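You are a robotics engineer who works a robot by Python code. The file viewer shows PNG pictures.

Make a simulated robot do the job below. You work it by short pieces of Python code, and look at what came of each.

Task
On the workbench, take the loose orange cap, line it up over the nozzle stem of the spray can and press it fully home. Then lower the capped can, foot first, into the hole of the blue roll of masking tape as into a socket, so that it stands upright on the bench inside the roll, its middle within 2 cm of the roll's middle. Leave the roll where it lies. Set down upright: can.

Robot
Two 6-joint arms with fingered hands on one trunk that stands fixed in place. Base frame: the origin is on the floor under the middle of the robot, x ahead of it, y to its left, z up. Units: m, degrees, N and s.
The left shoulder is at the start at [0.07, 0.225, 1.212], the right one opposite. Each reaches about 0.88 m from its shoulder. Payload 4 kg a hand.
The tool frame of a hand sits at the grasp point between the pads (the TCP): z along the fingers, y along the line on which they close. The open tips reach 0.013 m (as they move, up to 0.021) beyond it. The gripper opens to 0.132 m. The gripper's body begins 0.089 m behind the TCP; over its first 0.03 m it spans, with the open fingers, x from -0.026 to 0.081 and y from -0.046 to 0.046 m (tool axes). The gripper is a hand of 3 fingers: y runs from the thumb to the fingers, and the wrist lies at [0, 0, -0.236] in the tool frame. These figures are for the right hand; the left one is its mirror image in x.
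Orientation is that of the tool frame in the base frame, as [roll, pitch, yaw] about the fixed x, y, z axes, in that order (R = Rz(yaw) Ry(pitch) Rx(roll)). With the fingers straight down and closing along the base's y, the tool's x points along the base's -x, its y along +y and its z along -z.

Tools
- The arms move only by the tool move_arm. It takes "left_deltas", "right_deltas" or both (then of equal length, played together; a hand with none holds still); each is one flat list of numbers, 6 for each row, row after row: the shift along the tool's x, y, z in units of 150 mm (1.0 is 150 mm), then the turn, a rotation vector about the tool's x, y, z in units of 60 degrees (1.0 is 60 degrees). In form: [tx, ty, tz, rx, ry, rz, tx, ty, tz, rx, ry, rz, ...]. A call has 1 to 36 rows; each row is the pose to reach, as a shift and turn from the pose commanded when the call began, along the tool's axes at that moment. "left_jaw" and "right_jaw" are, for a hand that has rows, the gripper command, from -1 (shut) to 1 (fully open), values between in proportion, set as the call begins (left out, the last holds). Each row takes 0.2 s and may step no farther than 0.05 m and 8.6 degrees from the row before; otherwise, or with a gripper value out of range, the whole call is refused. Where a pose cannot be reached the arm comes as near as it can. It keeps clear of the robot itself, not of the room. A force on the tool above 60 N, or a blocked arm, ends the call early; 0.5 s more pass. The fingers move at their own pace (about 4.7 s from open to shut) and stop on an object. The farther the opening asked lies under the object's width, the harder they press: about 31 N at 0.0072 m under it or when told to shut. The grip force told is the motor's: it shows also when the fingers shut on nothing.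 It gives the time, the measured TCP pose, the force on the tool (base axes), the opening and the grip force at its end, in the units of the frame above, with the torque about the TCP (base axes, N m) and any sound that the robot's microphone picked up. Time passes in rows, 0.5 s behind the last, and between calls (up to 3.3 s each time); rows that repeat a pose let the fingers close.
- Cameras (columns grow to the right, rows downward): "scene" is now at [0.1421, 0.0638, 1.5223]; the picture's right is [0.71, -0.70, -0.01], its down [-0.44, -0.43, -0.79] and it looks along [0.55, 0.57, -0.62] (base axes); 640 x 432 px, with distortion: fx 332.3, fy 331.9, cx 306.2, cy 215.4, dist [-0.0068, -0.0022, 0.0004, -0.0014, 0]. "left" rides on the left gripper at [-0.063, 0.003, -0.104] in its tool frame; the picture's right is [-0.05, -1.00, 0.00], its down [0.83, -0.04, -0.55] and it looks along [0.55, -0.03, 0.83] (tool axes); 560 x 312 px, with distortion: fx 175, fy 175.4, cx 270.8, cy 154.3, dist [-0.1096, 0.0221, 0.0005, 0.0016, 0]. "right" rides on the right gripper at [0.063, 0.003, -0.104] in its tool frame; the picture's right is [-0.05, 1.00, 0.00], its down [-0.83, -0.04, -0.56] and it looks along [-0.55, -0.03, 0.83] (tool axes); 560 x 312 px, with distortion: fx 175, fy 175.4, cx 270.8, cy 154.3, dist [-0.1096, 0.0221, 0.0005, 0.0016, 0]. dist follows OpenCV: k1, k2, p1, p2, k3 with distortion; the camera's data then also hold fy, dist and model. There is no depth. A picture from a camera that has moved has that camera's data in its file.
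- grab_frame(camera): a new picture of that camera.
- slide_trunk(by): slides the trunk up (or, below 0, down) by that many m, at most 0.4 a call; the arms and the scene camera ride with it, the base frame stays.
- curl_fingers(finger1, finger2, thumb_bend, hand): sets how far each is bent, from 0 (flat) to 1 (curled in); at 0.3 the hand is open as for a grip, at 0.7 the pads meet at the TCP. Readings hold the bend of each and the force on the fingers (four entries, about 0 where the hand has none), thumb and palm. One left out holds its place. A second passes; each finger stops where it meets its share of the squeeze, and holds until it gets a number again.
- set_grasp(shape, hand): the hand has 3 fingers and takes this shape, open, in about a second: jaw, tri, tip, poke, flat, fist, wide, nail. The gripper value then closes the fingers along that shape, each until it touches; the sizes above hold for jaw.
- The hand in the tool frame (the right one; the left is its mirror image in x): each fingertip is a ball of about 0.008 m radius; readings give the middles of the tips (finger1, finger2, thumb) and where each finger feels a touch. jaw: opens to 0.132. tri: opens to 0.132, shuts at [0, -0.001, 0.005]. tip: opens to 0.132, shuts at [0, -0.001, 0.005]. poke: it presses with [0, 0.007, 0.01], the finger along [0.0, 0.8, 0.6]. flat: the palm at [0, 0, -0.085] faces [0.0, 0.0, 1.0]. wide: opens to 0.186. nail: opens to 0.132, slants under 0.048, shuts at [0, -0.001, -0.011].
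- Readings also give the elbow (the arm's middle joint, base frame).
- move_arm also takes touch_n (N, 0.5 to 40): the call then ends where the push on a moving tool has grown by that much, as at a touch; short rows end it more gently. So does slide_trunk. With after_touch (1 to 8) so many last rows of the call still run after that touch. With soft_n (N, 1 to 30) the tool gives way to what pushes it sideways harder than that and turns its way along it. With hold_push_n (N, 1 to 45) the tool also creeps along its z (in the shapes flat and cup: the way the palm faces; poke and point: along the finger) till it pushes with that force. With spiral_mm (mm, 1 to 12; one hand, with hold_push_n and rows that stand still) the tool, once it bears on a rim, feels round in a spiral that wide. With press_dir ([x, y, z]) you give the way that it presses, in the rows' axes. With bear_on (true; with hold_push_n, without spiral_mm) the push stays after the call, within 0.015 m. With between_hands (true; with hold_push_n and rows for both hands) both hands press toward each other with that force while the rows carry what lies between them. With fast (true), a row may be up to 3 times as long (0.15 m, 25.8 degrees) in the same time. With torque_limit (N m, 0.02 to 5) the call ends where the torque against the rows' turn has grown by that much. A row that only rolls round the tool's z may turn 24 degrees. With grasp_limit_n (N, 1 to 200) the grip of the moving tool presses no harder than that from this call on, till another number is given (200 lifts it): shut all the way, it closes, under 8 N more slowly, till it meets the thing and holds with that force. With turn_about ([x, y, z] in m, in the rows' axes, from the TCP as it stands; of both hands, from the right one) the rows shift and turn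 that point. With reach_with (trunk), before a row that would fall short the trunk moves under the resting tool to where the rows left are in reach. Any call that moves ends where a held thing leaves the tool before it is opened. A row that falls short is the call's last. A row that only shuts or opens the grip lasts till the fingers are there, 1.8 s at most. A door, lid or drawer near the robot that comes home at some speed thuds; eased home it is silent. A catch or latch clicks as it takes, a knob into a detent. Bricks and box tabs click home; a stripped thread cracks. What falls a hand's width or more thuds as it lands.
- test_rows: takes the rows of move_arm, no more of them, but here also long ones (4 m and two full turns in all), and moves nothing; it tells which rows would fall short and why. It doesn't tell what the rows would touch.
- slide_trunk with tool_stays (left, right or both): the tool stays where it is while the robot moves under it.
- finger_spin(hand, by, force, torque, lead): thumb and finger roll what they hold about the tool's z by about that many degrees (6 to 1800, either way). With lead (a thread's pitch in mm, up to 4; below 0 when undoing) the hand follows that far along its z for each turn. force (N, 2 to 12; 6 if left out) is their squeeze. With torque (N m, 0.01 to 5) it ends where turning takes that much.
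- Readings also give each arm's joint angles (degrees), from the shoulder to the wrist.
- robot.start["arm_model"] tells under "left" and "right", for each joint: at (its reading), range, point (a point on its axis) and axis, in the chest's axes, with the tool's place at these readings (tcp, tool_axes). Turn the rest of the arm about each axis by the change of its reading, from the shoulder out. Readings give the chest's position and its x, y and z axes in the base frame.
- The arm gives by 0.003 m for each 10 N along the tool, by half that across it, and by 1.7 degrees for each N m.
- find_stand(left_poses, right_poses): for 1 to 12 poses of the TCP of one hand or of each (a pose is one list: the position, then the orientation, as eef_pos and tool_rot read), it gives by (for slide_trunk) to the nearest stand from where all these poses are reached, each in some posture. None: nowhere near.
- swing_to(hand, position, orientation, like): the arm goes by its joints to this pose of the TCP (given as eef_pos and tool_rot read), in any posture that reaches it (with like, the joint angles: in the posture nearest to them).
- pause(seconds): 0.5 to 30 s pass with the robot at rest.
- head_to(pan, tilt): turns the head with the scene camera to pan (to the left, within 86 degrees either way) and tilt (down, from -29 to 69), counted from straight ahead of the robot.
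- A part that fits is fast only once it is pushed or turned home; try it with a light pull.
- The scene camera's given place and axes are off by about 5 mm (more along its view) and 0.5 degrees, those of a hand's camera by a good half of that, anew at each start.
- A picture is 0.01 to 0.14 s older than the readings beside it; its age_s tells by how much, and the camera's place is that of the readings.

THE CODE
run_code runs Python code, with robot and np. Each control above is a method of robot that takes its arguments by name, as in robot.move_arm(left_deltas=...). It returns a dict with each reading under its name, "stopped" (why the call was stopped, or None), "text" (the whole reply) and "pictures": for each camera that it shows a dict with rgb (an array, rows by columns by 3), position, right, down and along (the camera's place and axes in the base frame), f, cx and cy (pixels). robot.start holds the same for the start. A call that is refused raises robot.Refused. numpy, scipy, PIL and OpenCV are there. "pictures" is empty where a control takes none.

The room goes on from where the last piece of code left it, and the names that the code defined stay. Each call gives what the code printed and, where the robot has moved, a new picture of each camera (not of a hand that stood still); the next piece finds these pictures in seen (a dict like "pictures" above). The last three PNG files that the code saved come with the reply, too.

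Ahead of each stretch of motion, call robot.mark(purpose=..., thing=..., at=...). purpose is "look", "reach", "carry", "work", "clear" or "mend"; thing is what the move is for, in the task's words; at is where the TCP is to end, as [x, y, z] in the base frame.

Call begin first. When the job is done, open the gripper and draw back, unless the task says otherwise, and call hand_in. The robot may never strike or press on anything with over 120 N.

Request:
begin()

```text
The code runs in /workdir/runs/start0.
time_s: 0.0
left_eef_pos: [0.5478, 0.2258, 1.2057]
left_tool_rot: [180.0, -0.2, -179.9]
left_contact_force: [-0.1, -0.3, 0.0]
left_wrist_torque: [-0.01, 0.0, -0.07]
left_opening: 0.1322
left_finger_force: 0.0
left_shape: jaw
left_bend: [0.3, 0.3, 0.3]
left_finger forces: [0.1, 0.1, 0.1, 0.0, 0.0, 0.1]
left_fingertips: [[-0.0118, 0.0738, 0.0048], [0.0123, 0.0741, 0.0051], [0.0001, -0.0751, 0.0043]]
left_joint angles: [160.5, 0.0, 0.0, 85.7, 0.0, -73.9, 90.0]
left_elbow: [0.2068, 0.2253, 1.5075]
right_eef_pos: [0.5471, -0.2258, 1.2414]
right_tool_rot: [-180.0, -0.1, -180.0]
right_contact_force: [-0.5, 0.7, -0.3]
right_wrist_torque: [0.02, 0.0, -0.04]
right_opening: 0.1319
right_finger_force: 0.0
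right_shape: jaw
right_bend: [0.3, 0.3, 0.3]
right_finger forces: [0.0, 0.0, 0.0, 0.1, 0.0, 0.1]
right_fingertips: [[0.0122, 0.074, 0.0054], [-0.0127, 0.0737, 0.0051], [0.0, -0.0748, 0.0046]]
right_joint angles: [161.4, 0.0, 0.0, 80.4, 0.0, -80.0, -90.0]
right_elbow: [0.2046, -0.2265, 1.5076]
trunk travel left (down, up): [-0.745, 0.095]
chest position: [0.024, -0.0003, 1.2107]
chest axes: [[0.9998, 0.0, -0.0191], [0.0, 1.0, 0.0], [0.0191, 0.0, 0.9998]]
head pan, tilt: [45.3, 37.2]
at 0 s; pictures: scene, right, left
```

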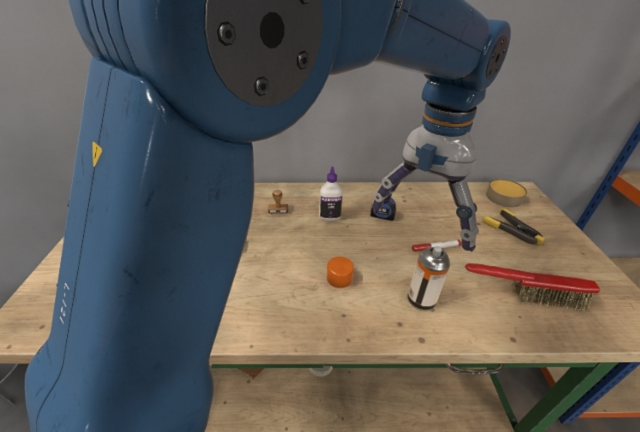

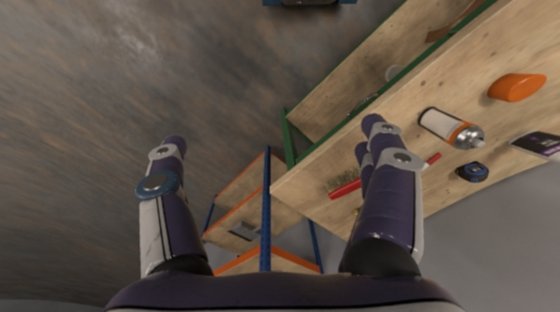

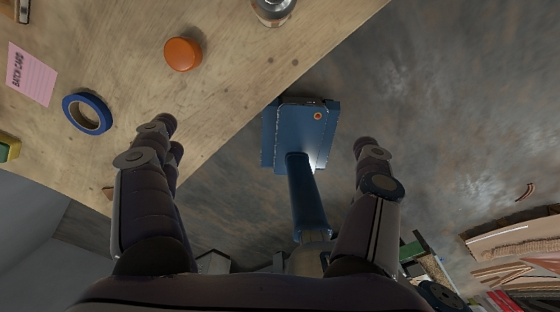

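```python
import cv2, json
from PIL import Image
S=robot.start
print(S.keys())
for k,p in S['pictures'].items():
    print(k,{a:(b if a!='rgb' else b.shape) for a,b in p.items()})
    Image.fromarray(p['rgb']).resize((p['rgb'].shape[1]*3,p['rgb'].shape[0]*3),Image.LANCZOS).save(f'{k}0.png')
print(S['arm_model'])
print([m for m in dir(robot) if not m.startswith('_')])
```

```text
dict_keys(['stopped', 'text', 'time_s', 'left_eef_pos', 'left_tool_rot', 'left_contact_force', 'left_wrist_torque', 'left_opening', 'left_finger_force', 'left_shape', 'left_bend', 'left_finger forces', 'left_fingertips', 'left_joint angles', 'left_elbow', 'right_eef_pos', 'right_tool_rot', 'right_contact_force', 'right_wrist_torque', 'right_opening', 'right_finger_force', 'right_shape', 'right_bend', 'right_finger forces', 'right_fingertips', 'right_joint angles', 'right_elbow', 'trunk travel left (down, up)', 'chest position', 'chest axes', 'head pan, tilt', 'pictures', 'arm_model'])
scene {'position': array([0.1421, 0.0638, 1.5223]), 'right': array([ 0.7108, -0.7033, -0.0136]), 'down': array([-0.4406, -0.43  , -0.788 ]), 'along': array([ 0.5484,  0.5661, -0.6155]), 'f': 332.3, 'cx': 306.2, 'cy': 215.4, 'fy': 331.9, 'dist': array([-0.0068, -0.0022,  0.0004, -0.0014,  0.    ]), 'model': 'radial', 'age_s': 0.072, 'rgb': (432, 640, 3)}
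right {'position': array([ 0.4851, -0.2224,  1.3444]), 'right': array([ 5.240e-02,  9.986e-01, -7.000e-04]), 'down': array([ 0.8316, -0.0433,  0.5538]), 'along': array([ 0.5529, -0.0296, -0.8327]), 'f': 175.0, 'cx': 270.8, 'cy': 154.3, 'fy': 175.4, 'dist': array([-0.1096,  0.0221,  0.0005,  0.0016,  0.    ]), 'model': 'radial', 'age_s': 0.075, 'rgb': (312, 560, 3)}
left {'position': array([0.6096, 0.2283, 1.3086]), 'right': array([ 5.260e-02, -9.987e-01,  4.000e-04]), 'down': array([-0.8291, -0.0434,  0.5575]), 'along': array([-0.5567, -0.0296, -0.8302]), 'f': 175.0, 'cx': 270.8, 'cy': 154.3, 'fy': 175.4, 'dist': array([-0.1096,  0.0221,  0.0005,  0.0016,  0.    ]), 'model': 'radial', 'age_s': 0.065, 'rgb': (312, 560, 3)}
{'left': {'at': [160.54, 0.0, 0.0, 85.65, 0.0, -73.88, 90.0], 'range': [[-66.0, 170.0], [-23.0, 147.0], [0.0, 0.0], [2.0, 144.0], [-164.0, 164.0], [-115.0, 115.0], [-172.0, 172.0]], 'point': [[0.0468, 0.155, 0.0013], [0.0468, 0.225, 0.0013], [0.0773, 0.225, 0.0932], [0.1769, 0.225, 0.298], [0.2827, 0.225, 0.3025], [0.4921, 0.225, 0.2503], [0.4942, 0.225, 0.1953]], 'axis': [[0.0, -1.0, 0.0], [-0.9491, 0.0, 0.315], [0.0, 0.0, 0.0], [0.0, 1.0, 0.0], [-0.9702, 0.0, 0.2422], [0.0, -1.0, 0.0], [-0.0368, 0.0, 0.9993]], 'slides': [False, False, False, False, False, False, False], 'tcp': [0.5008, 0.225, 0.0141], 'tool_axes': [[-0.9993, 0.0, -0.0368], [0.0, 1.0, 0.0], [0.0368, 0.0, -0.9993]]}, 'right': {'at': [161.41, 0.0, 0.0, 80.43, 0.0, -79.97, -90.0], 'range': [[-66.0, 170.0], [-23.0, 147.0], [0.0, 0.0], [2.0, 144.0], [-164.0, 164.0], [-115.0, 115.0], [-172.0, 172.0]], 'point': [[0.0468, -0.155, 0.0013], [0.0468, -0.225, 0.0013], [0.0759, -0.225, 0.0936], [0.1724, -0.225, 0.3], [0.2771, -0.225, 0.3157], [0.4909, -0.225, 0.2859], [0.4929, -0.225, 0.231]], 'axis':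 [[0.0, -1.0, 0.0], [0.9537, 0.0, -0.3006], [0.0, 0.0, 0.0], [0.0, 1.0, 0.0001], [0.9905, 0.0, -0.1379], [0.0, -1.0, 0.0], [0.0368, 0.0, -0.9993]], 'slides': [False, False, False, False, False, False, False], 'tcp': [0.4996, -0.225, 0.0497], 'tool_axes': [[-0.9993, 0.0001, -0.0368], [0.0001, 1.0, 0.0], [0.0368, 0.0, -0.9993]]}}
['Refused', 'start']
at 0 s; pictures: scene0.png, right0.png, left0.png
```

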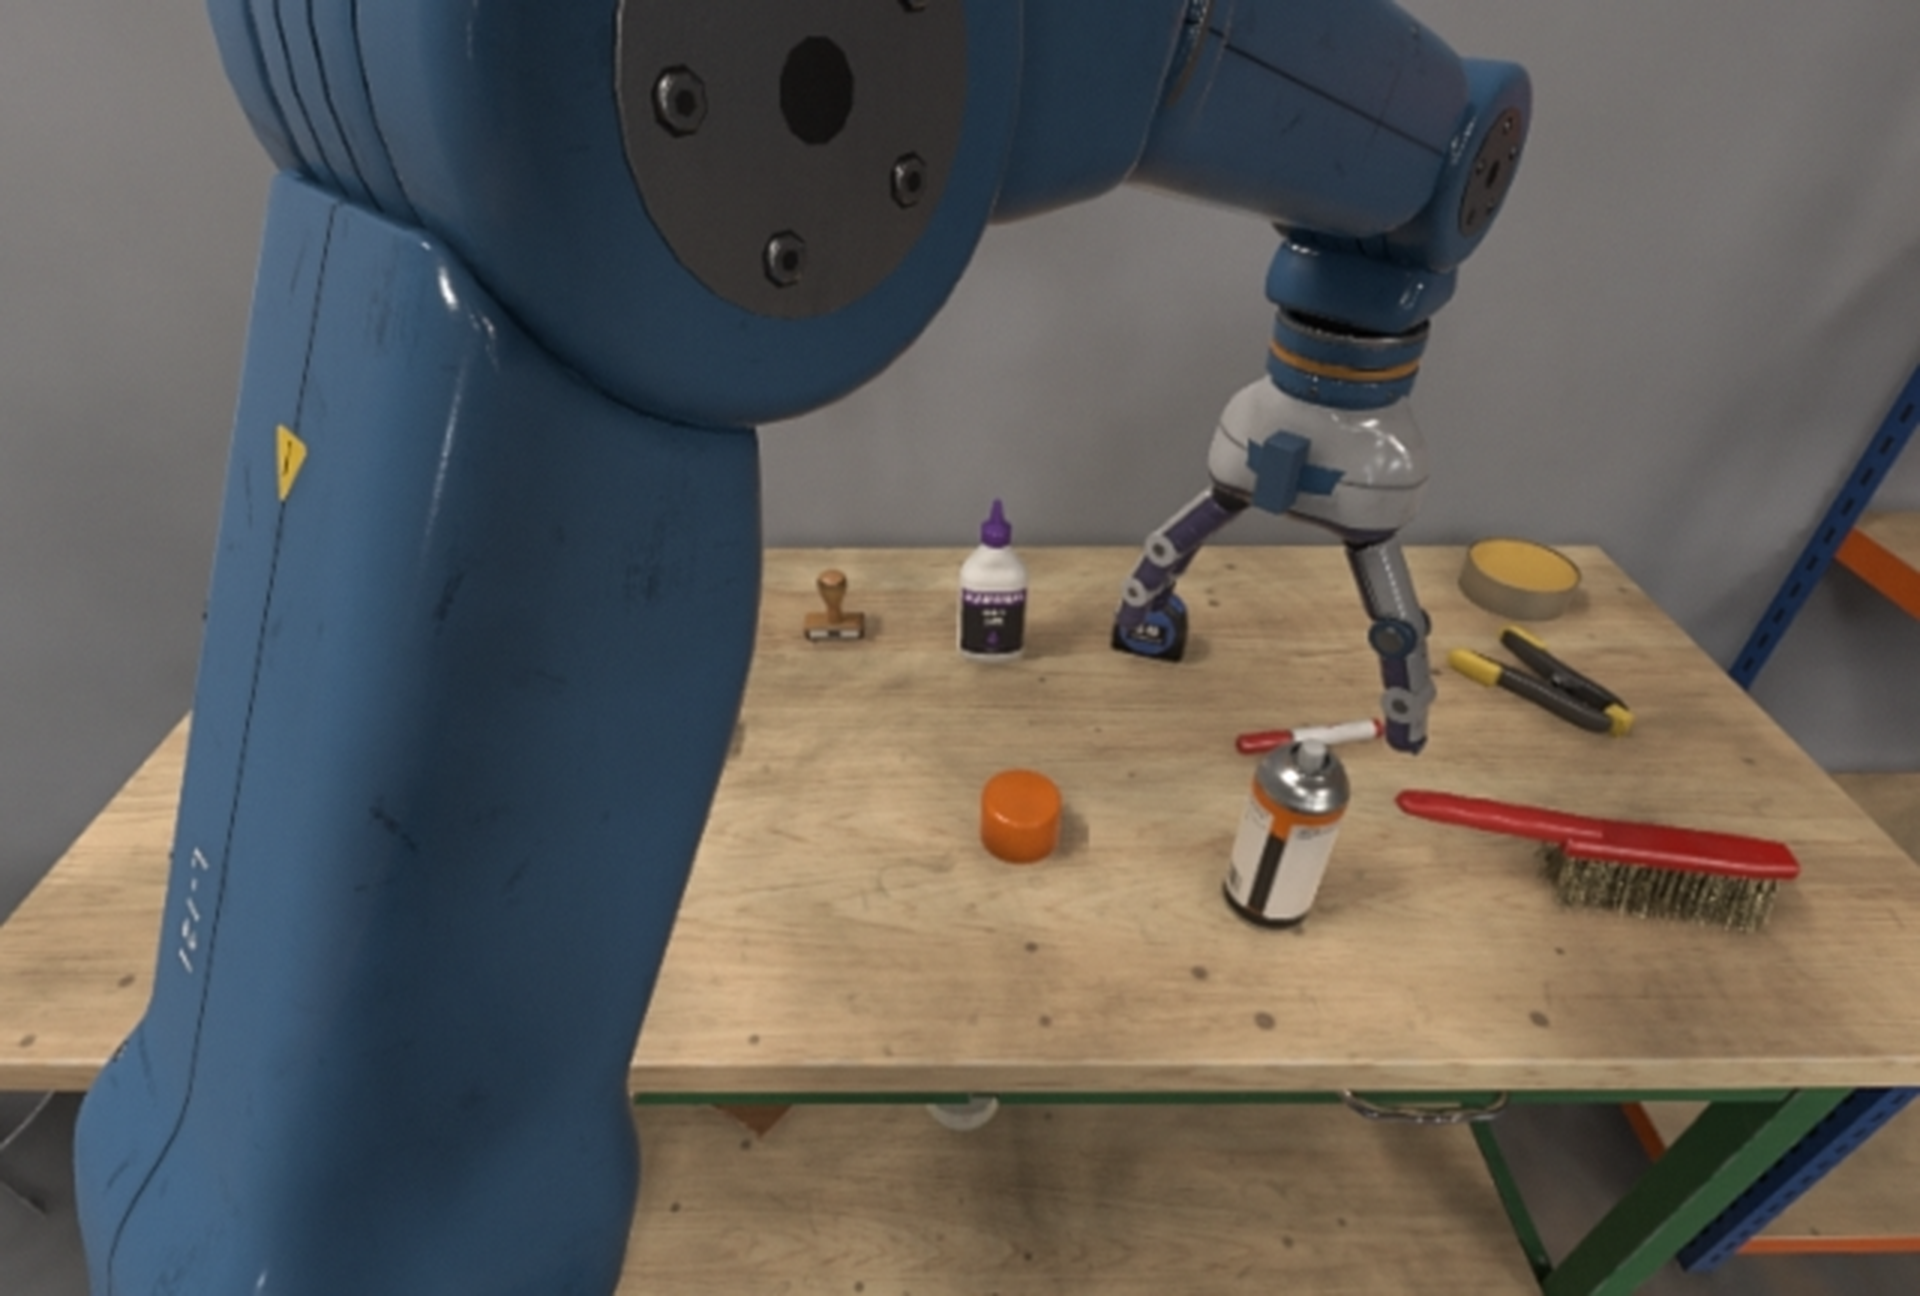

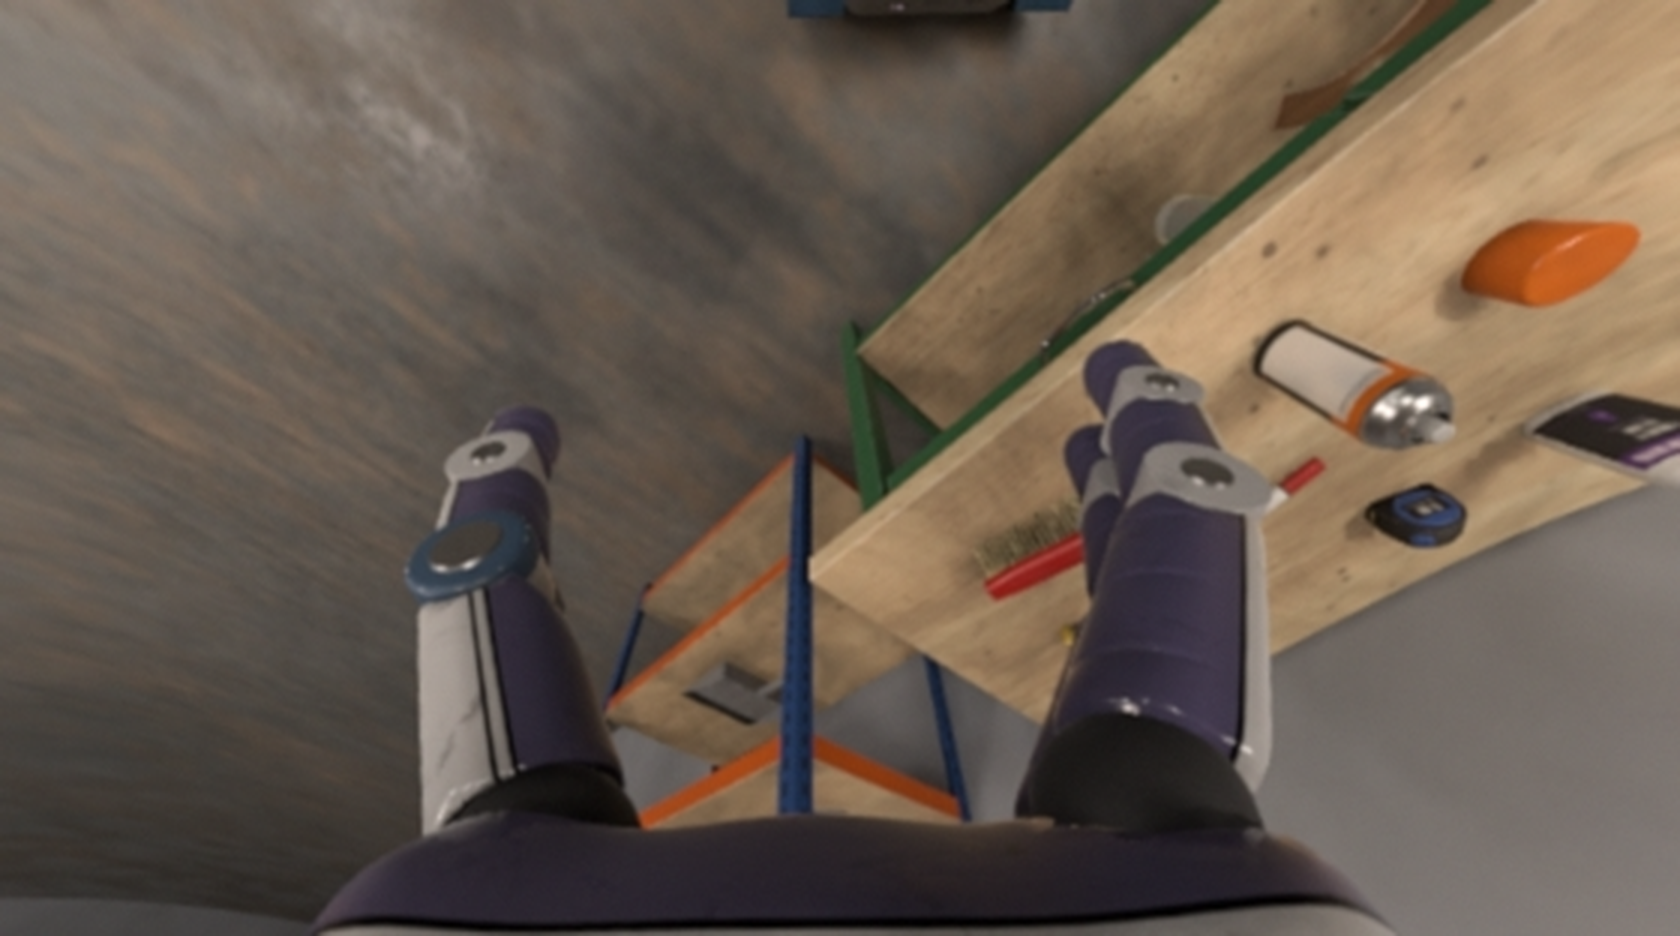

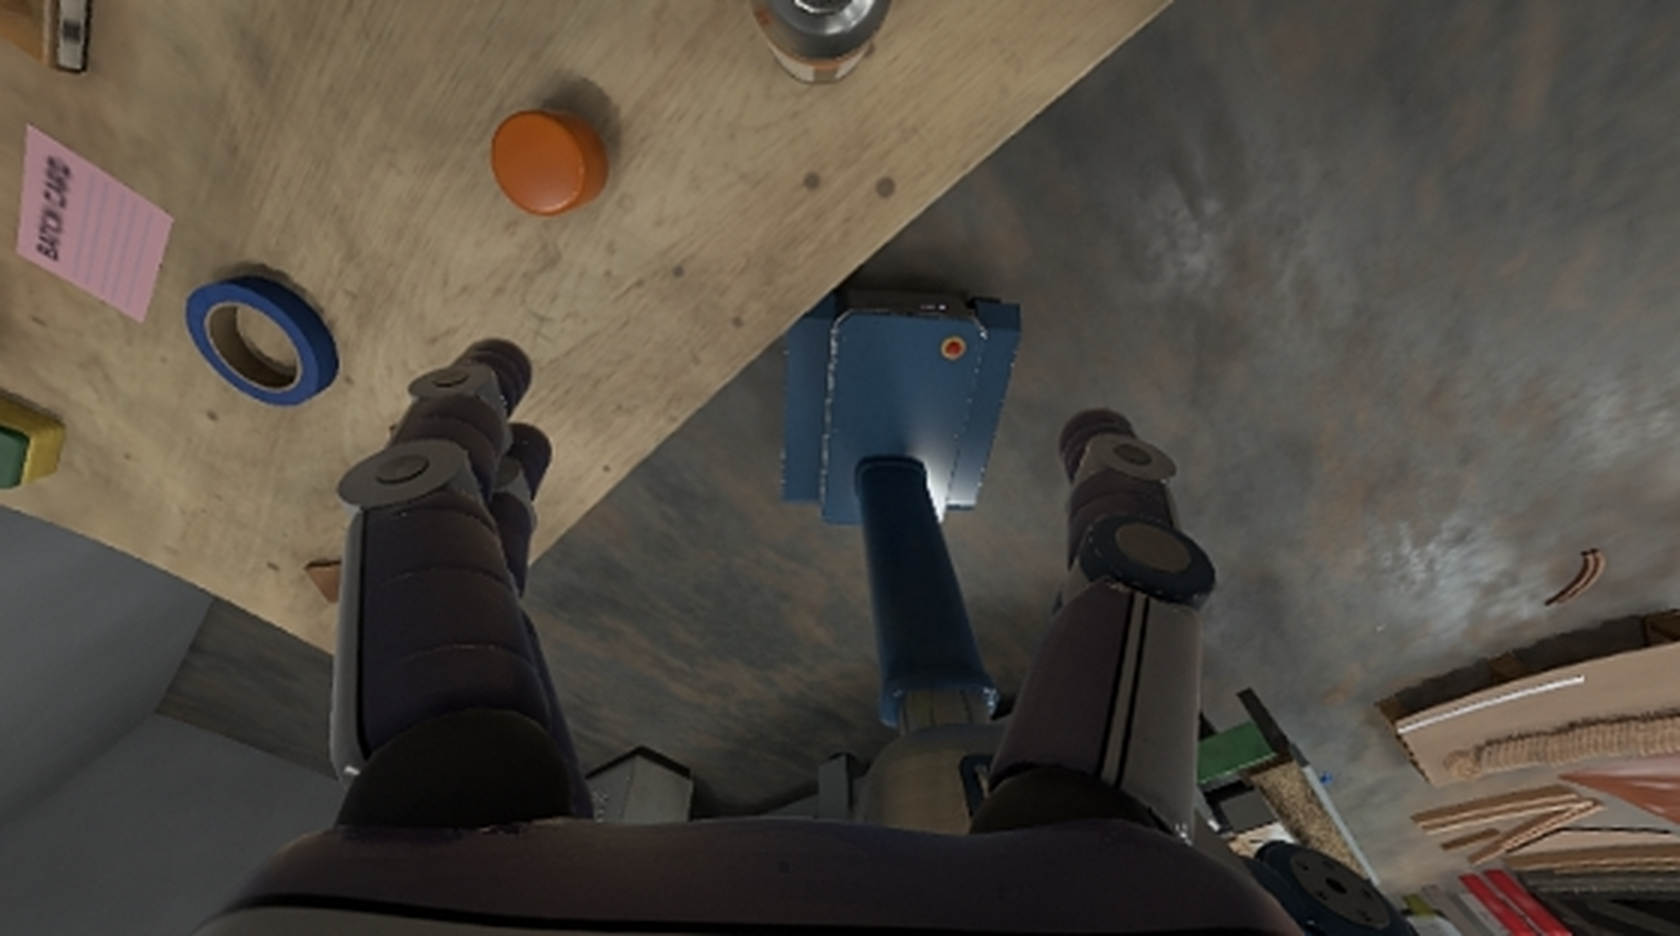

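```python
from scipy.spatial.transform import Rotation as Rot, Slerp
from scipy.optimize import least_squares
np.set_printoptions(precision=4,suppress=True,linewidth=160)
def KM(p): return np.array([[p['f'],0,p['cx']],[0,p.get('fy',p['f']),p['cy']],[0,0,1.]])
def RM(p):
    M=np.array([p['right'],p['down'],p['along']]).T
    u,s,vt=np.linalg.svd(M); return u@vt
def ray(p,uv):
    n=cv2.undistortPointsIter(np.array([[uv]],float),KM(p),np.array(p['dist'],float),None,None,(3,100,1e-9))[0,0]
    d=RM(p)@np.array([n[0],n[1],1.]); return np.array(p['position']),d/np.linalg.norm(d)
def proj(p,X):
    X=np.atleast_2d(X).astype(float); c=(X-p['position'])@RM(p)
    return cv2.projectPoints(c,np.zeros(3),np.zeros(3),KM(p),np.array(p['dist'],float))[0][:,0]
def onz(p,uv,z):
    o,d=ray(p,uv); return o+d*(z-o[2])/d[2]
def tri(obs):
    A=np.zeros((3,3));b=np.zeros(3);rs=[ray(p,uv) for p,uv in obs]
    for o,d in rs:
        M=np.eye(3)-np.outer(d,d);A+=M;b+=M@o
    X=np.linalg.solve(A,b)
    return X,[round(float(np.linalg.norm(np.cross(X-o,d))),4) for o,d in rs]
def u3(x,y,s=3): return ((x+.5)/s-.5,(y+.5)/s-.5)
def crop(p,x0,y0,x1,y1,s,name=None,curves=[],gamma=1.0):
    a=p['rgb'][y0:y1,x0:x1]
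    a=(255*(a/255.)**gamma).astype(np.uint8)
    a=cv2.resize(a,None,fx=s,fy=s,interpolation=cv2.INTER_CUBIC).copy()
    for c in curves:
        q=proj(p,c); q=(q-[x0,y0]+.5)*s-.5
        for pt in q: cv2.circle(a,(int(round(pt[0])),int(round(pt[1]))),1,(0,255,0),-1)
    if name: Image.fromarray(a).save(name)
    return a
def circ(c,r,z,n=72):
    t=np.linspace(0,2*np.pi,n,endpoint=False); return np.c_[c[0]+r*np.cos(t),c[1]+r*np.sin(t),np.full(n,z)]
P0=S['pictures']; sc,lf,rt=P0['scene'],P0['left'],P0['right']
for a,b,c in zip([(1264,1020),(1199,973),(1031,946),(1045,1021)],[(885,187),(812,181),(678,271),(738,322)],[(1269,249),(1322,251),(1481,161),(1459,103)]):
    print(tri([(sc,u3(*a)),(lf,u3(*b)),(rt,u3(*c))]),tri([(sc,u3(*a)),(lf,u3(*b))]))
crop(sc,315,235,465,320,10,'a.png');crop(lf,50,0,310,145,6,'b.png');crop(rt,410,60,560,160,10,'c.png');
```

```text
(array([0.5769, 0.174 , 0.8903]), [0.0009, 0.0036, 0.0041]) (array([0.5738, 0.1745, 0.8939]), [0.0003, 0.0003])
(array([0.5782, 0.2272, 0.8897]), [0.001, 0.0039, 0.0046]) (array([0.5747, 0.2272, 0.8933]), [0.0003, 0.0003])
(array([0.5095, 0.3283, 0.8915]), [0.0011, 0.0039, 0.0047]) (array([0.5065, 0.3277, 0.8947]), [0.0005, 0.0005])
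(array([0.4697, 0.2819, 0.8918]), [0.0013, 0.0034, 0.0044]) (array([0.467 , 0.2815, 0.894 ]), [0.0005, 0.0005])
at 0 s; pictures: a.png, b.png, c.png
```

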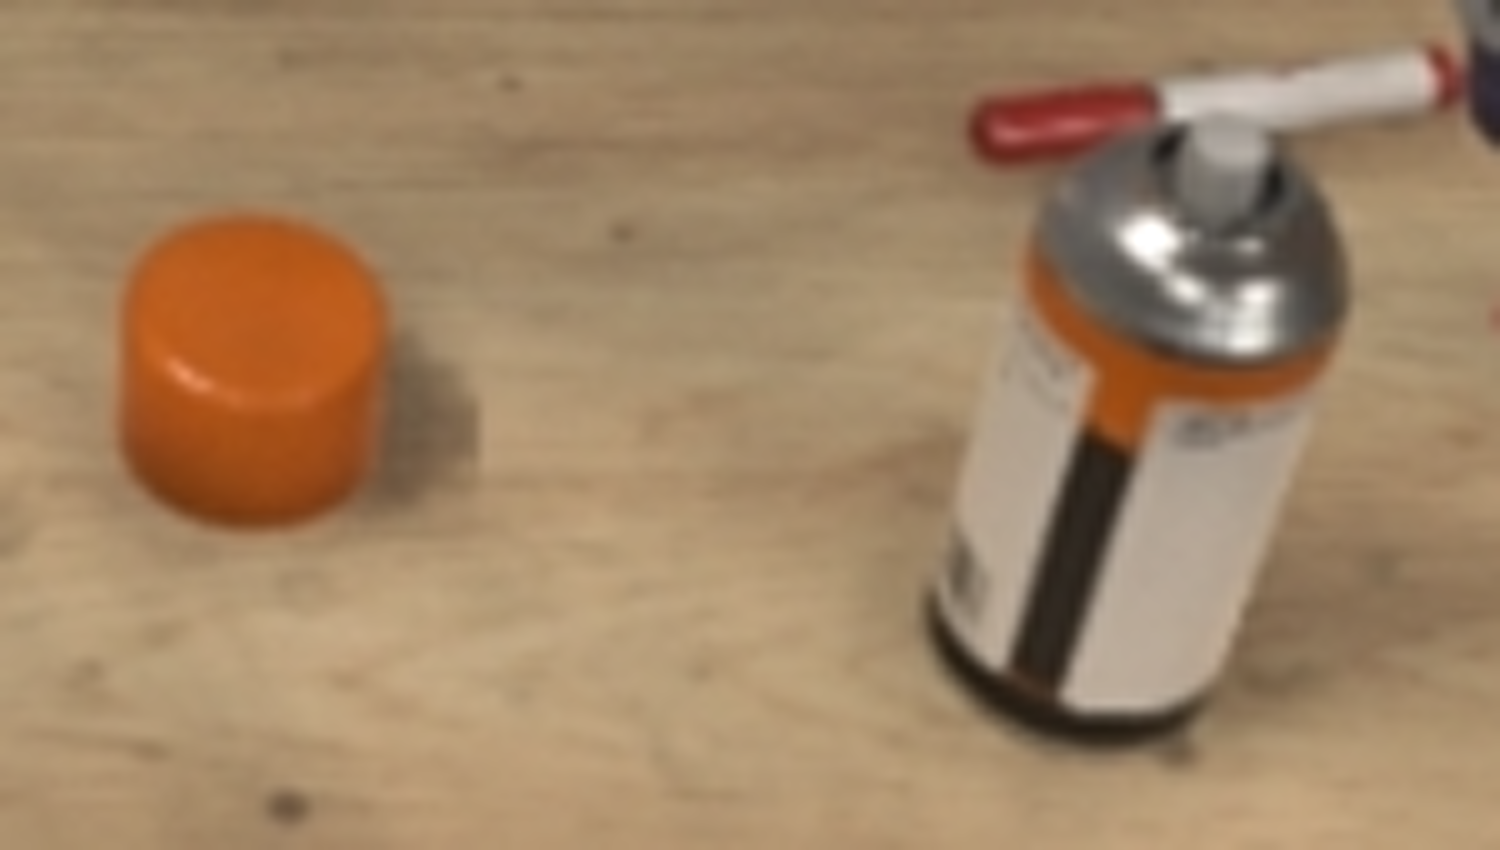

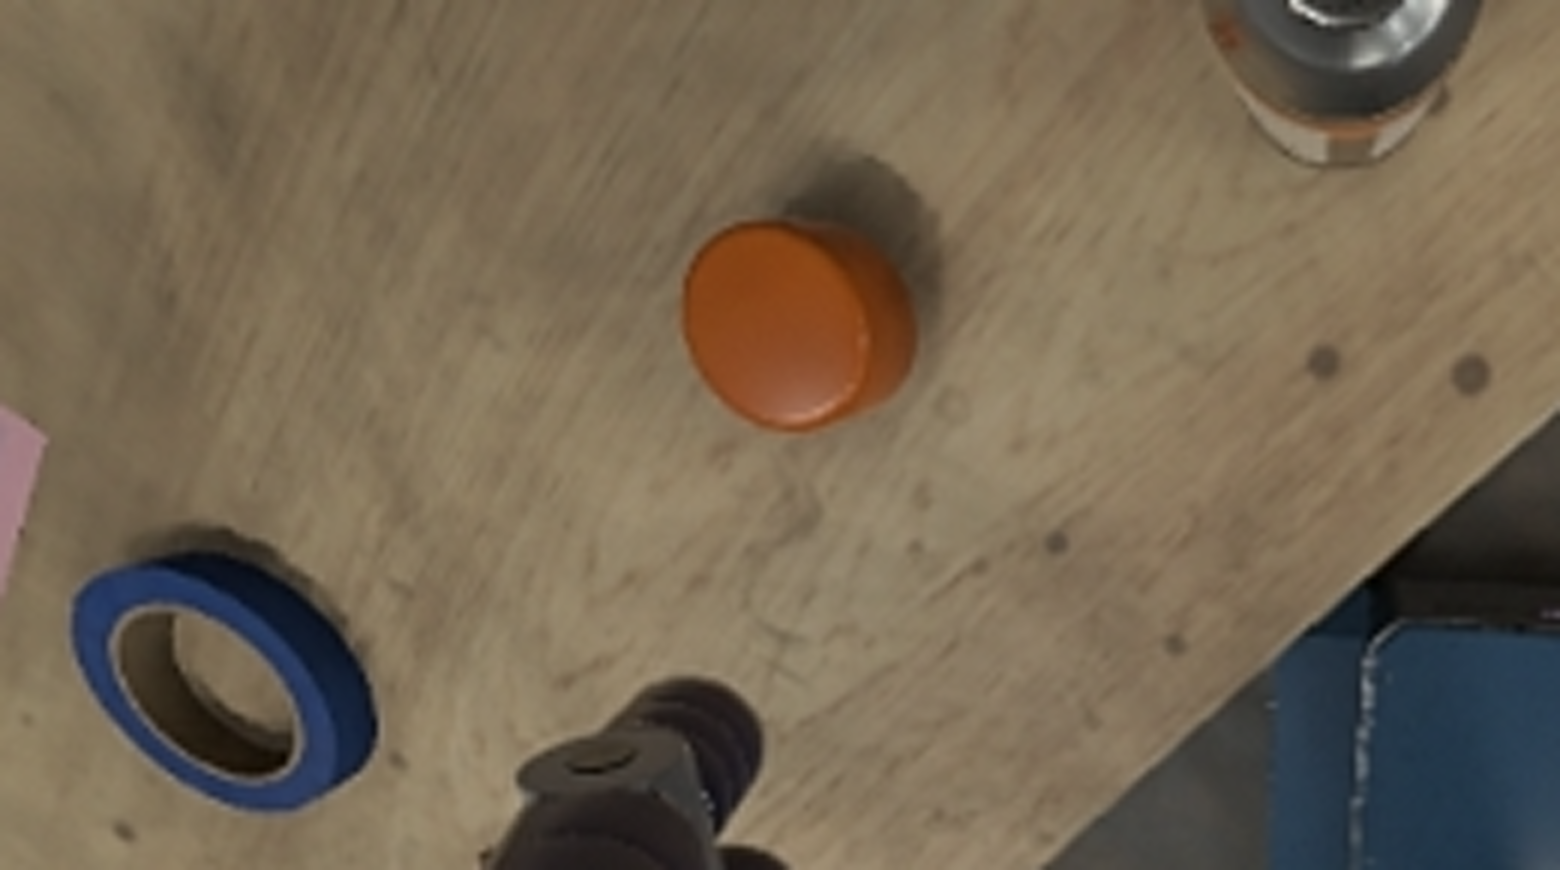

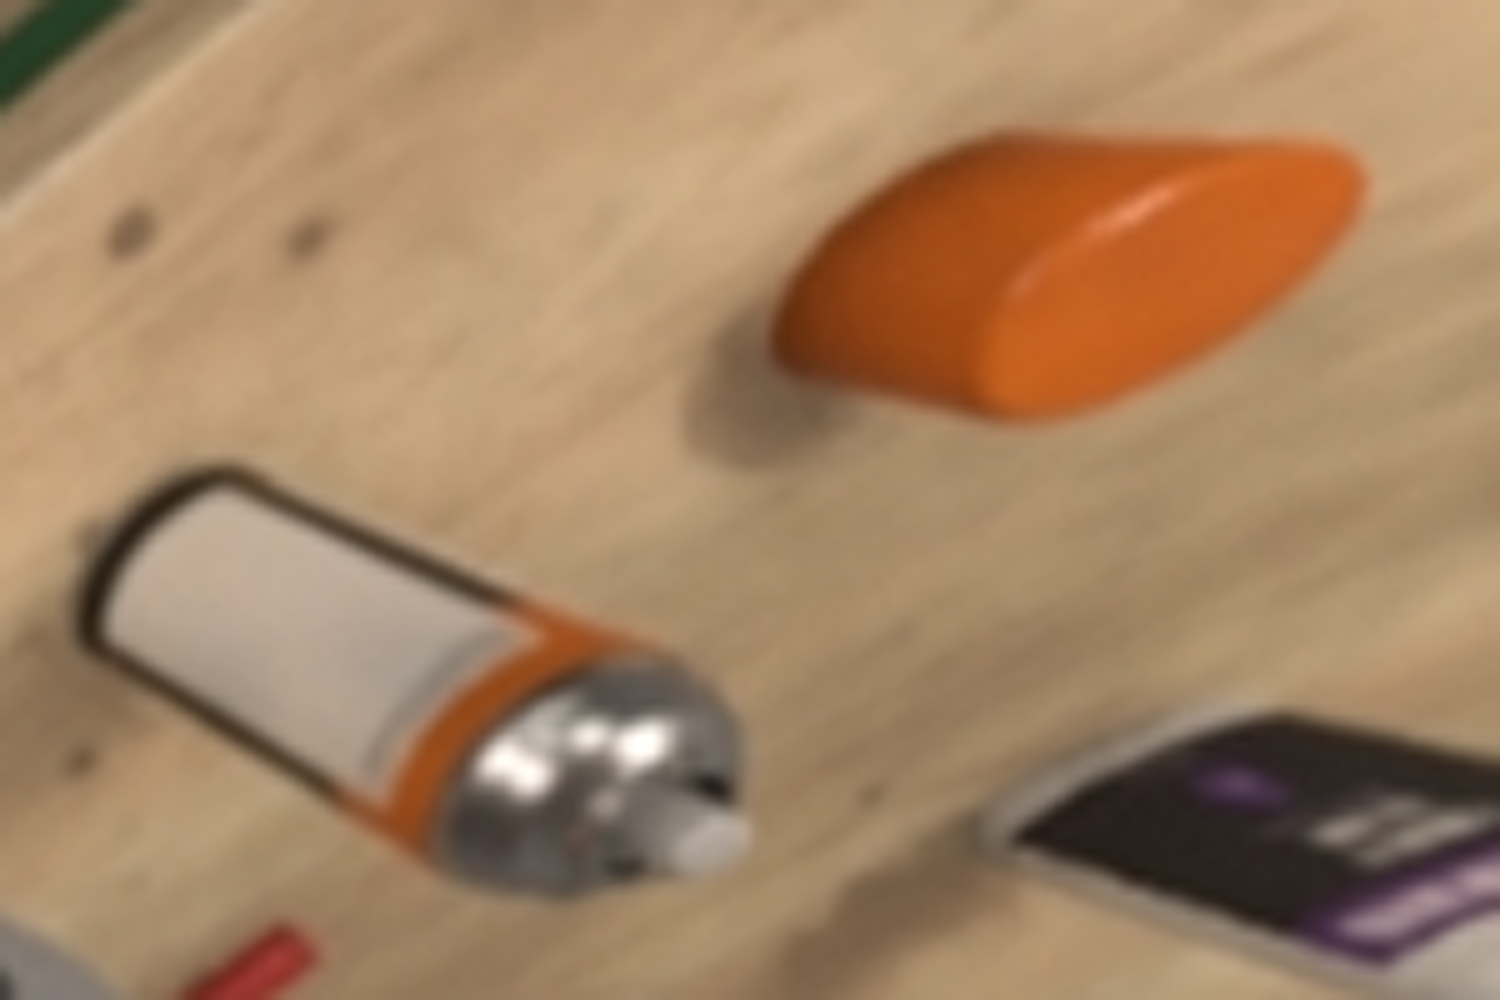

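```python
ZB=0.894
def uc(x,y,x0,y0,s): return ((x+.5)/s-.5+x0,(y+.5)/s-.5+y0)
def fitc(P):
    P=np.array(P)[:,:2]; A=np.c_[2*P,np.ones(len(P))]; s=np.linalg.lstsq(A,(P**2).sum(1),rcond=None)[0]
    r=np.sqrt(s[2]+s[0]**2+s[1]**2); return s[:2],round(r,4),round(np.std(np.linalg.norm(P-s[:2],axis=1)),4)
def cyl_res(p,uvs,c,r,z0,z1):
    out=[]
    for uv in uvs:
        a=onz(p,uv,z0)[:2];b=onz(p,uv,z1)[:2];d=b-a
        t=np.clip((np.array(c)-a)@d/(d@d),0,1); out.append(np.linalg.norm(a+t*d-c)-r)
    return np.array(out)
def orange_contour(p,box,s=6,thr=None):
    x0,y0,x1,y1=box
    a=cv2.resize(p['rgb'][y0:y1,x0:x1],None,fx=s,fy=s,interpolation=cv2.INTER_CUBIC).astype(float)
    v=(a[...,0]-a[...,1])/(a[...,0]+a[...,1]+1)
    m=(v>(thr or 0.2)).astype(np.uint8)
    cs,_=cv2.findContours(m,cv2.RETR_EXTERNAL,cv2.CHAIN_APPROX_NONE); c=max(cs,key=cv2.contourArea)[:,0]
    c=c[::max(1,len(c)//60)]
    return [uc(x,y,x0,y0,s) for x,y in c]
cs=orange_contour(sc,(315,245,365,295));cl=orange_contour(lf,(150,25,215,85));cr=orange_contour(rt,(475,62,558,112))
for p,c in((sc,cs),(lf,cl),(rt,cr)):
    r=least_squares(lambda v:cyl_res(p,c,v[:2],v[2],ZB,ZB+v[3]),[.57,.4,.03,.045]);print(r.x,np.std(r.fun))
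r=least_squares(lambda v:np.r_[cyl_res(sc,cs,v[:2],v[2],v[4],v[3]),cyl_res(lf,cl,v[:2],v[2],v[4],v[3])],[.57,.4,.03,.94,ZB]);print('both',r.x,np.std(r.fun))
print('nozzle top',tri([(sc,uc(1230,143,315,235,10)),(rt,uc(708,840,410,60,10))]))
canS=[uc(x,y,315,235,10) for x,y in[(925,610),(945,675),(1000,722),(1090,747),(1160,735),(1205,700),(1260,560),(1310,420),(1345,320),(1028,260),(990,400),(950,520)]]
r=least_squares(lambda v:cyl_res(sc,canS,v[:2],v[2],ZB,ZB+.125),[.65,.22,.03]);print('can',r.x,np.std(r.fun))
canL=[uc(x,y,50,0,6) for x,y in[(1203,10),(1220,60),(1245,105),(1290,155),(1335,168),(1385,157),(1430,105),(1465,50),(1480,10)]]
r=least_squares(lambda v:cyl_res(lf,canL,v[:2],v[2],ZB,ZB+.115),[.65,.22,.03]);print('canL',r.x,np.std(r.fun))
inner=[uc(x,y,50,0,6) for x,y in[(160,608),(125,620),(116,655),(135,705),(180,755),(240,779),(285,768),(299,730),(280,685),(240,640),(200,615)]]
outer=[uc(x,y,50,0,6) for x,y in[(72,620),(85,585),(130,565),(200,552),(260,570),(320,615),(365,675),(377,720),(362,765),(310,803),(260,812),(190,790),(120,730),(85,675)]]
r=least_squares(lambda v:cyl_res(lf,outer,v[:2],v[2],ZB,ZB+v[3]),[.4,.6,.05,.025]);print('roll',r.x,np.std(r.fun))
print(fitc([onz(lf,u,ZB+r.x[3]) for u in inner]))
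```

```text
[0.5837 0.4056 0.0319 0.0421] 0.0003507037088042707
[0.5841 0.4058 0.0311 0.0446] 0.0003495933208791704
[0.5924 0.4005 0.0313 0.0436] 0.0003648763692588963
both [0.584  0.4063 0.0316 0.9361 0.893 ] 0.0004929421387047158
nozzle top (array([0.6762, 0.2297, 1.0475]), [0.0011, 0.0011])
can [0.6691 0.2282 0.0317] 0.0008776730548219351
canL [0.668  0.2284 0.0325] 0.00026503537768207783
roll [0.6096 0.2283 0.     0.4146] 6.340964316405508e-16
(array([0.1917, 0.0718]), np.float64(0.4462), np.float64(0.0))
at 0 s; pictures: none, as the robot has not moved
```

```python
c0=fitc([onz(lf,u,ZB+.012) for u in outer]);print(c0)
r=least_squares(lambda v:cyl_res(lf,outer,v[:2],v[2],ZB,ZB+v[3]),[*c0[0],.05,.025],bounds=([0,0,.03,.01],[1,1,.08,.06]));print('roll',r.x,np.std(r.fun))
print(fitc([onz(lf,u,ZB+r.x[3]) for u in inner]))
ROLL=r.x[:2].copy(); CAP=np.array([.584,.406]); CAN=np.array([.6685,.2283])
crop(lf,50,70,130,145,12,'b.png',[circ(ROLL,r.x[2],ZB),circ(ROLL,r.x[2],ZB+r.x[3]),circ(ROLL,.038,ZB+r.x[3]),circ(ROLL,.038,ZB)])
crop(sc,395,235,465,320,12,'a.png',[circ(CAN,.0325,ZB),circ(CAN,.0325,ZB+.12),circ(CAN,.008,ZB+.157,24),circ(CAN,.013,ZB+.142,24)])
for n,uv in dict(glue=(993,655),tape=(1150,655),pen0=(1240,745),pen1=(1380,730),brush=(1400,802),stamp=(835,638),edge0=(640,1062),edge1=(1900,1058)).items(): print(n,onz(sc,u3(*uv),ZB+(0.04 if n=='brush' else 0)))
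def Rdown(yaw): return Rot.from_euler('xyz',[180,0,180+yaw],degrees=True)
def eul(R): return list(R.as_euler('xyz',degrees=True))
for yaw in (-90,-45,0,45,90,135,180):
    poses=[[*CAP,ZB+.025,*eul(Rdown(yaw))],[*CAN,ZB+.21,*eul(Rdown(yaw))],[*CAN,ZB+.10,*eul(Rdown(yaw))],[*ROLL,ZB+.1,*eul(Rdown(yaw))],[*ROLL,ZB+.25,*eul(Rdown(yaw))]]
    print(yaw,robot.find_stand(left_poses=[[float(x) for x in p] for p in poses])['text'])
```

```text
(array([0.4416, 0.7103]), np.float64(0.0666), np.float64(0.0051))
roll [0.4433 0.7074 0.0559 0.0255] 0.0007347097207521813
(array([0.4435, 0.707 ]), np.float64(0.0396), np.float64(0.0008))
glue [0.7448 0.5793 0.894 ]
tape [0.8555 0.466  0.894 ]
pen0 [0.8034 0.3316 0.894 ]
pen1 [0.9108 0.2505 0.894 ]
brush [0.7925 0.1892 0.934 ]
stamp [0.6515 0.7156 0.894 ]
edge0 [0.2527 0.4541 0.894 ]
edge1 [ 0.8463 -0.1433  0.894 ]
-90 by: None
-45 by: None
0 by: None
45 by: None
90 by: None
135 by: None
180 by: None
at 0 s; pictures: scene, b.png, a.png
```

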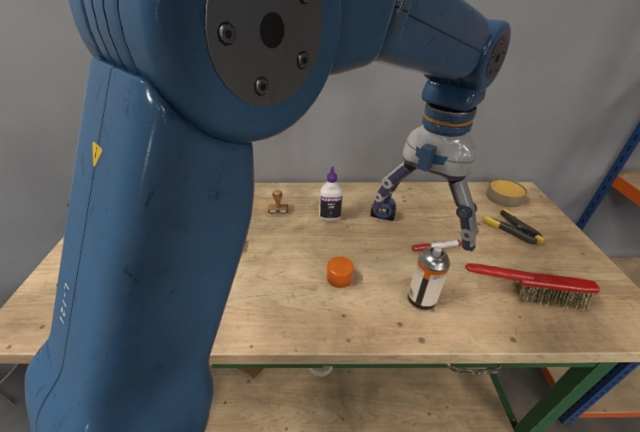

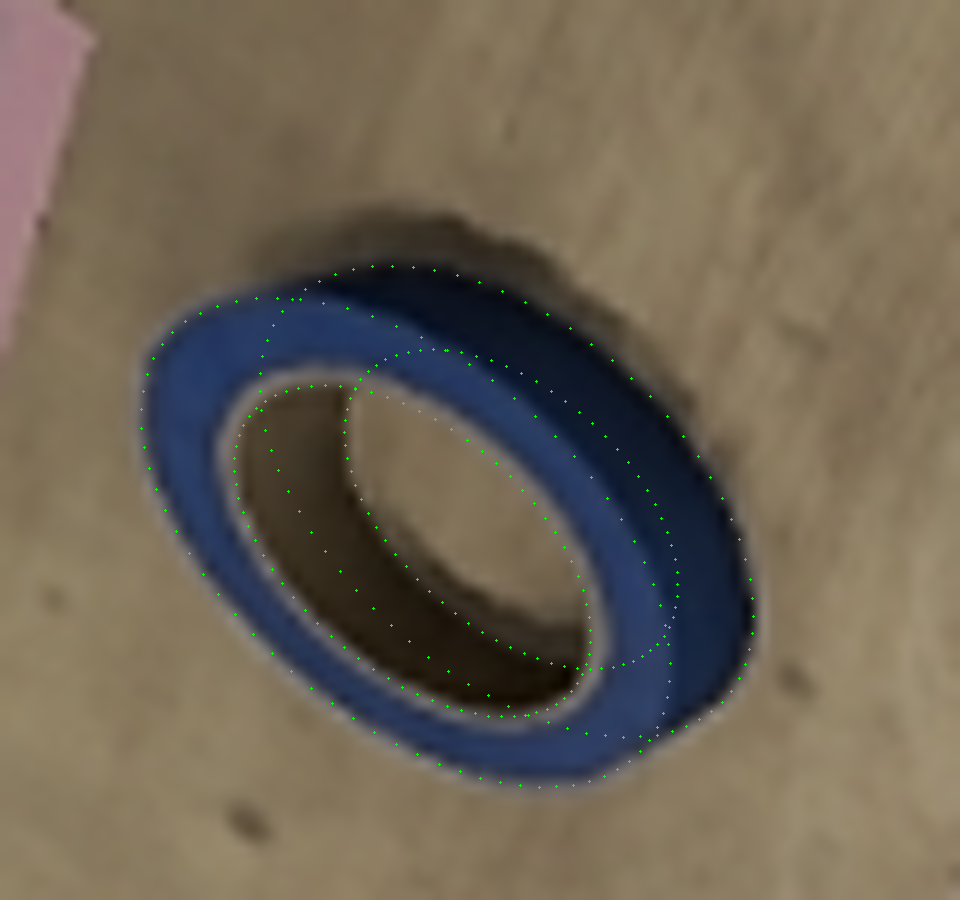

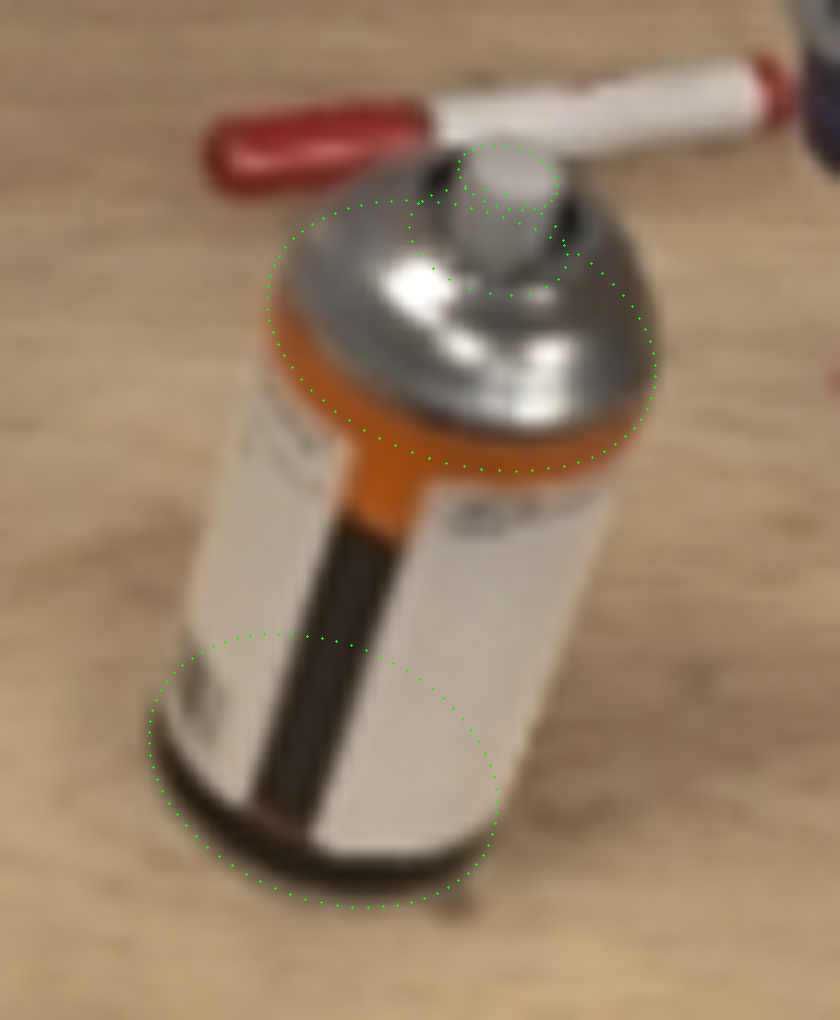

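```python
AM=S['arm_model']
def fk(q,hand='left',st=None,dz=0,full=False):
    st=st or S; m=AM[hand]; T=np.eye(4); pts=[]
    for i in range(7):
        ax=np.array(m['axis'][i]);p=np.array(m['point'][i]); pts.append((T@np.r_[p,1])[:3])
        if np.linalg.norm(ax)<.5: continue
        R=Rot.from_rotvec(ax/np.linalg.norm(ax)*np.radians(q[i]-m['at'][i])).as_matrix()
        A=np.eye(4);A[:3,:3]=R;A[:3,3]=p-R@p;T=T@A
    C=np.array(st['chest axes']).T;c=np.array(st['chest position'])+[0,0,dz]
    pos=C@(T@np.r_[m['tcp'],1])[:3]+c; R=C@T[:3,:3]@np.array(m['tool_axes']).T
    if full: return pos,Rot.from_matrix(R),np.array(pts)@C.T+c
    return pos,Rot.from_matrix(R)
p,R=fk(S['left_joint angles']);print(p,eul(R))
idx=[0,1,3,4,5,6]
def ik(pos,R,q0,hand='left',dz=0,st=None):
    rg=np.array(AM[hand]['range'])[idx]
    def f(v):
        q=np.zeros(7);q[idx]=v;p,r=fk(q,hand,st,dz);return np.r_[(p-pos),(r*R.inv()).as_rotvec()*.3]
    s=least_squares(f,np.clip(np.array(q0,float)[idx],rg[:,0]+.01,rg[:,1]-.01),bounds=(rg[:,0],rg[:,1]),x_scale=50)
    q=np.zeros(7);q[idx]=s.x;return q,np.linalg.norm(s.fun)
q0=S['left_joint angles']
for dz in (0.09,0,-.1):
  for n,p in dict(cap=[*CAP,ZB+.025],canhi=[*CAN,ZB+.21],can=[*CAN,ZB+.15],canlo=[*CAN,ZB+.10],roll=[*ROLL,ZB+.1],rollhi=[*ROLL,ZB+.22]).items():
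    q,e=ik(np.array(p),Rdown(0),q0,dz=dz);print(dz,n,q.round(0),round(e,4), robot.find_stand(left_poses=[[float(x) for x in [*p,*eul(Rdown(0))]]])['text'] if dz==0 else '')
```

```text
[0.5246 0.2247 1.2146] [np.float64(180.0), np.float64(0.904573459805168), np.float64(180.0)]
0.09 cap [110.  23.   0.  68. -12. -41.  77.] 0.0 
0.09 canhi [120.   0.   0.  53.  -0. -67.  90.] 0.0 
0.09 can [115.   0.   0.  54.  -0. -61.  90.] 0.0 
0.09 canlo [109.   0.   0.  52.  -0. -57.  90.] 0.0 
0.09 roll [117.  58.   0.  45. -26. -63.  48.] 0.0 
0.09 rollhi [137.  59.   0.  47. -40. -76.  53.] 0.0 
0 cap [123.  24.   0.  74. -18. -48.  81.] 0.0 by: 0.0
0 canhi [125.   0.   0.  47.  -0. -79.  90.] 0.0 by: None
0 can [122.   0.   0.  52.  -0. -70.  90.] 0.0 by: 0.0
0 canlo [118.   0.   0.  54.  -0. -65.  90.] 0.0 by: 0.0
0 roll [134.  60.   0.  47. -39. -73.  52.] 0.0 by: 0.0
0 rollhi [141.  55.   0.  37. -39. -88.  50.] 0.0 by: None
-0.1 cap [134.  25.   0.  74. -20. -59.  83.] 0.0 
-0.1 canhi [ 121.    0.    0.   21.   -0. -100.   90.] 0.0 
-0.1 can [126.   0.   0.  40.  -0. -85.  90.] 0.0 
-0.1 canlo [125.   0.   0.  48.  -0. -77.  90.] 0.0 
-0.1 roll [141.  56.   0.  40. -40. -85.  51.] 0.0 
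-0.1 rollhi [ 131.   48.    0.   11.  -30. -106.   41.] 0.0098
at 0 s; pictures: scene
```

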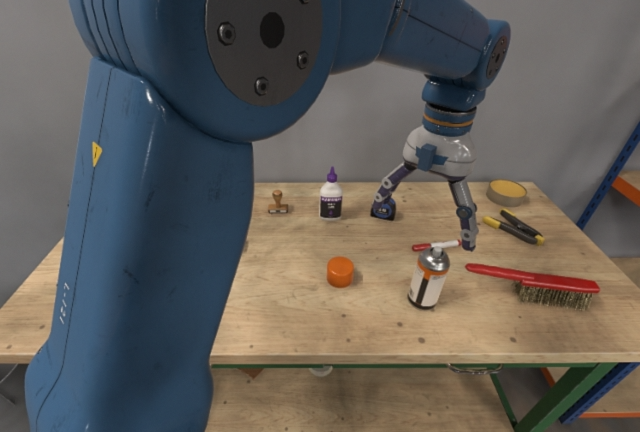

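```python
def pose(st,h='left'): return np.array(st[h+'_eef_pos'],float),Rot.from_euler('xyz',st[h+'_tool_rot'],degrees=True)
p,R=pose(S); tips=p+R.apply(S['left_fingertips'])
crop(sc,355,110,495,265,7,'a.png',[tips]+[t+0.008*(np.cos(a)*sc['right']+np.sin(a)*sc['down']) for t in tips for a in np.linspace(0,6.28,20)])
def row(p0,R0,p,R): return list(R0.inv().apply(np.array(p)-p0)/.15)+list(np.degrees((R0.inv()*R).as_rotvec())/60)
def test(ps,st=S,h='left'):
    p0,R0=pose(st,h); r=[float(x) for p,R in ps for x in row(p0,R0,p,R)]
    return robot.test_rows(**{h+'_deltas':r})['text']
for yaw in (0,45,-45,90,-90):
    Rr=Rdown(yaw)
    print(yaw,test([([*CAP,ZB+.2],Rr),([*CAP,ZB+.025],Rr),([*CAP,ZB+.21],Rr),([*CAN,ZB+.21],Rr),([*CAN,ZB+.10],Rr),([*CAN,ZB+.2],Rr),([*ROLL,ZB+.2],Rr),([*ROLL,ZB+.1],Rr),([*ROLL,ZB+.23],Rr)]))
```

```text
0 every row is in reach
left fingertips at the last pose, as now bent (base frame): [[0.454, 0.781, 1.118], [0.43, 0.781, 1.118], [0.441, 0.632, 1.119]]
45 every row is in reach
left fingertips at the last pose, as now bent (base frame): [[0.398, 0.768, 1.118], [0.381, 0.751, 1.118], [0.494, 0.654, 1.119]]
-45 every row is in reach
left fingertips at the last pose, as now bent (base frame): [[0.502, 0.751, 1.118], [0.485, 0.768, 1.118], [0.388, 0.654, 1.119]]
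90 left hand would fall short: row 4, 5, 6, 7 (row 4: joint 6 at its end (1 is at the shoulder); short by 0.124 m and 1.0 degrees; another posture of the arm reaches the last pose; with reach_with the robot looks for a place from which the rows are in reach)
left fingertips at the last pose, as now bent (base frame): [[0.368, 0.719, 1.118], [0.368, 0.695, 1.118], [0.517, 0.707, 1.119]]
-90 every row is in reach
left fingertips at the last pose, as now bent (base frame): [[0.516, 0.695, 1.118], [0.516, 0.719, 1.118], [0.367, 0.707, 1.119]]
at 0 s; pictures: scene, a.png
```

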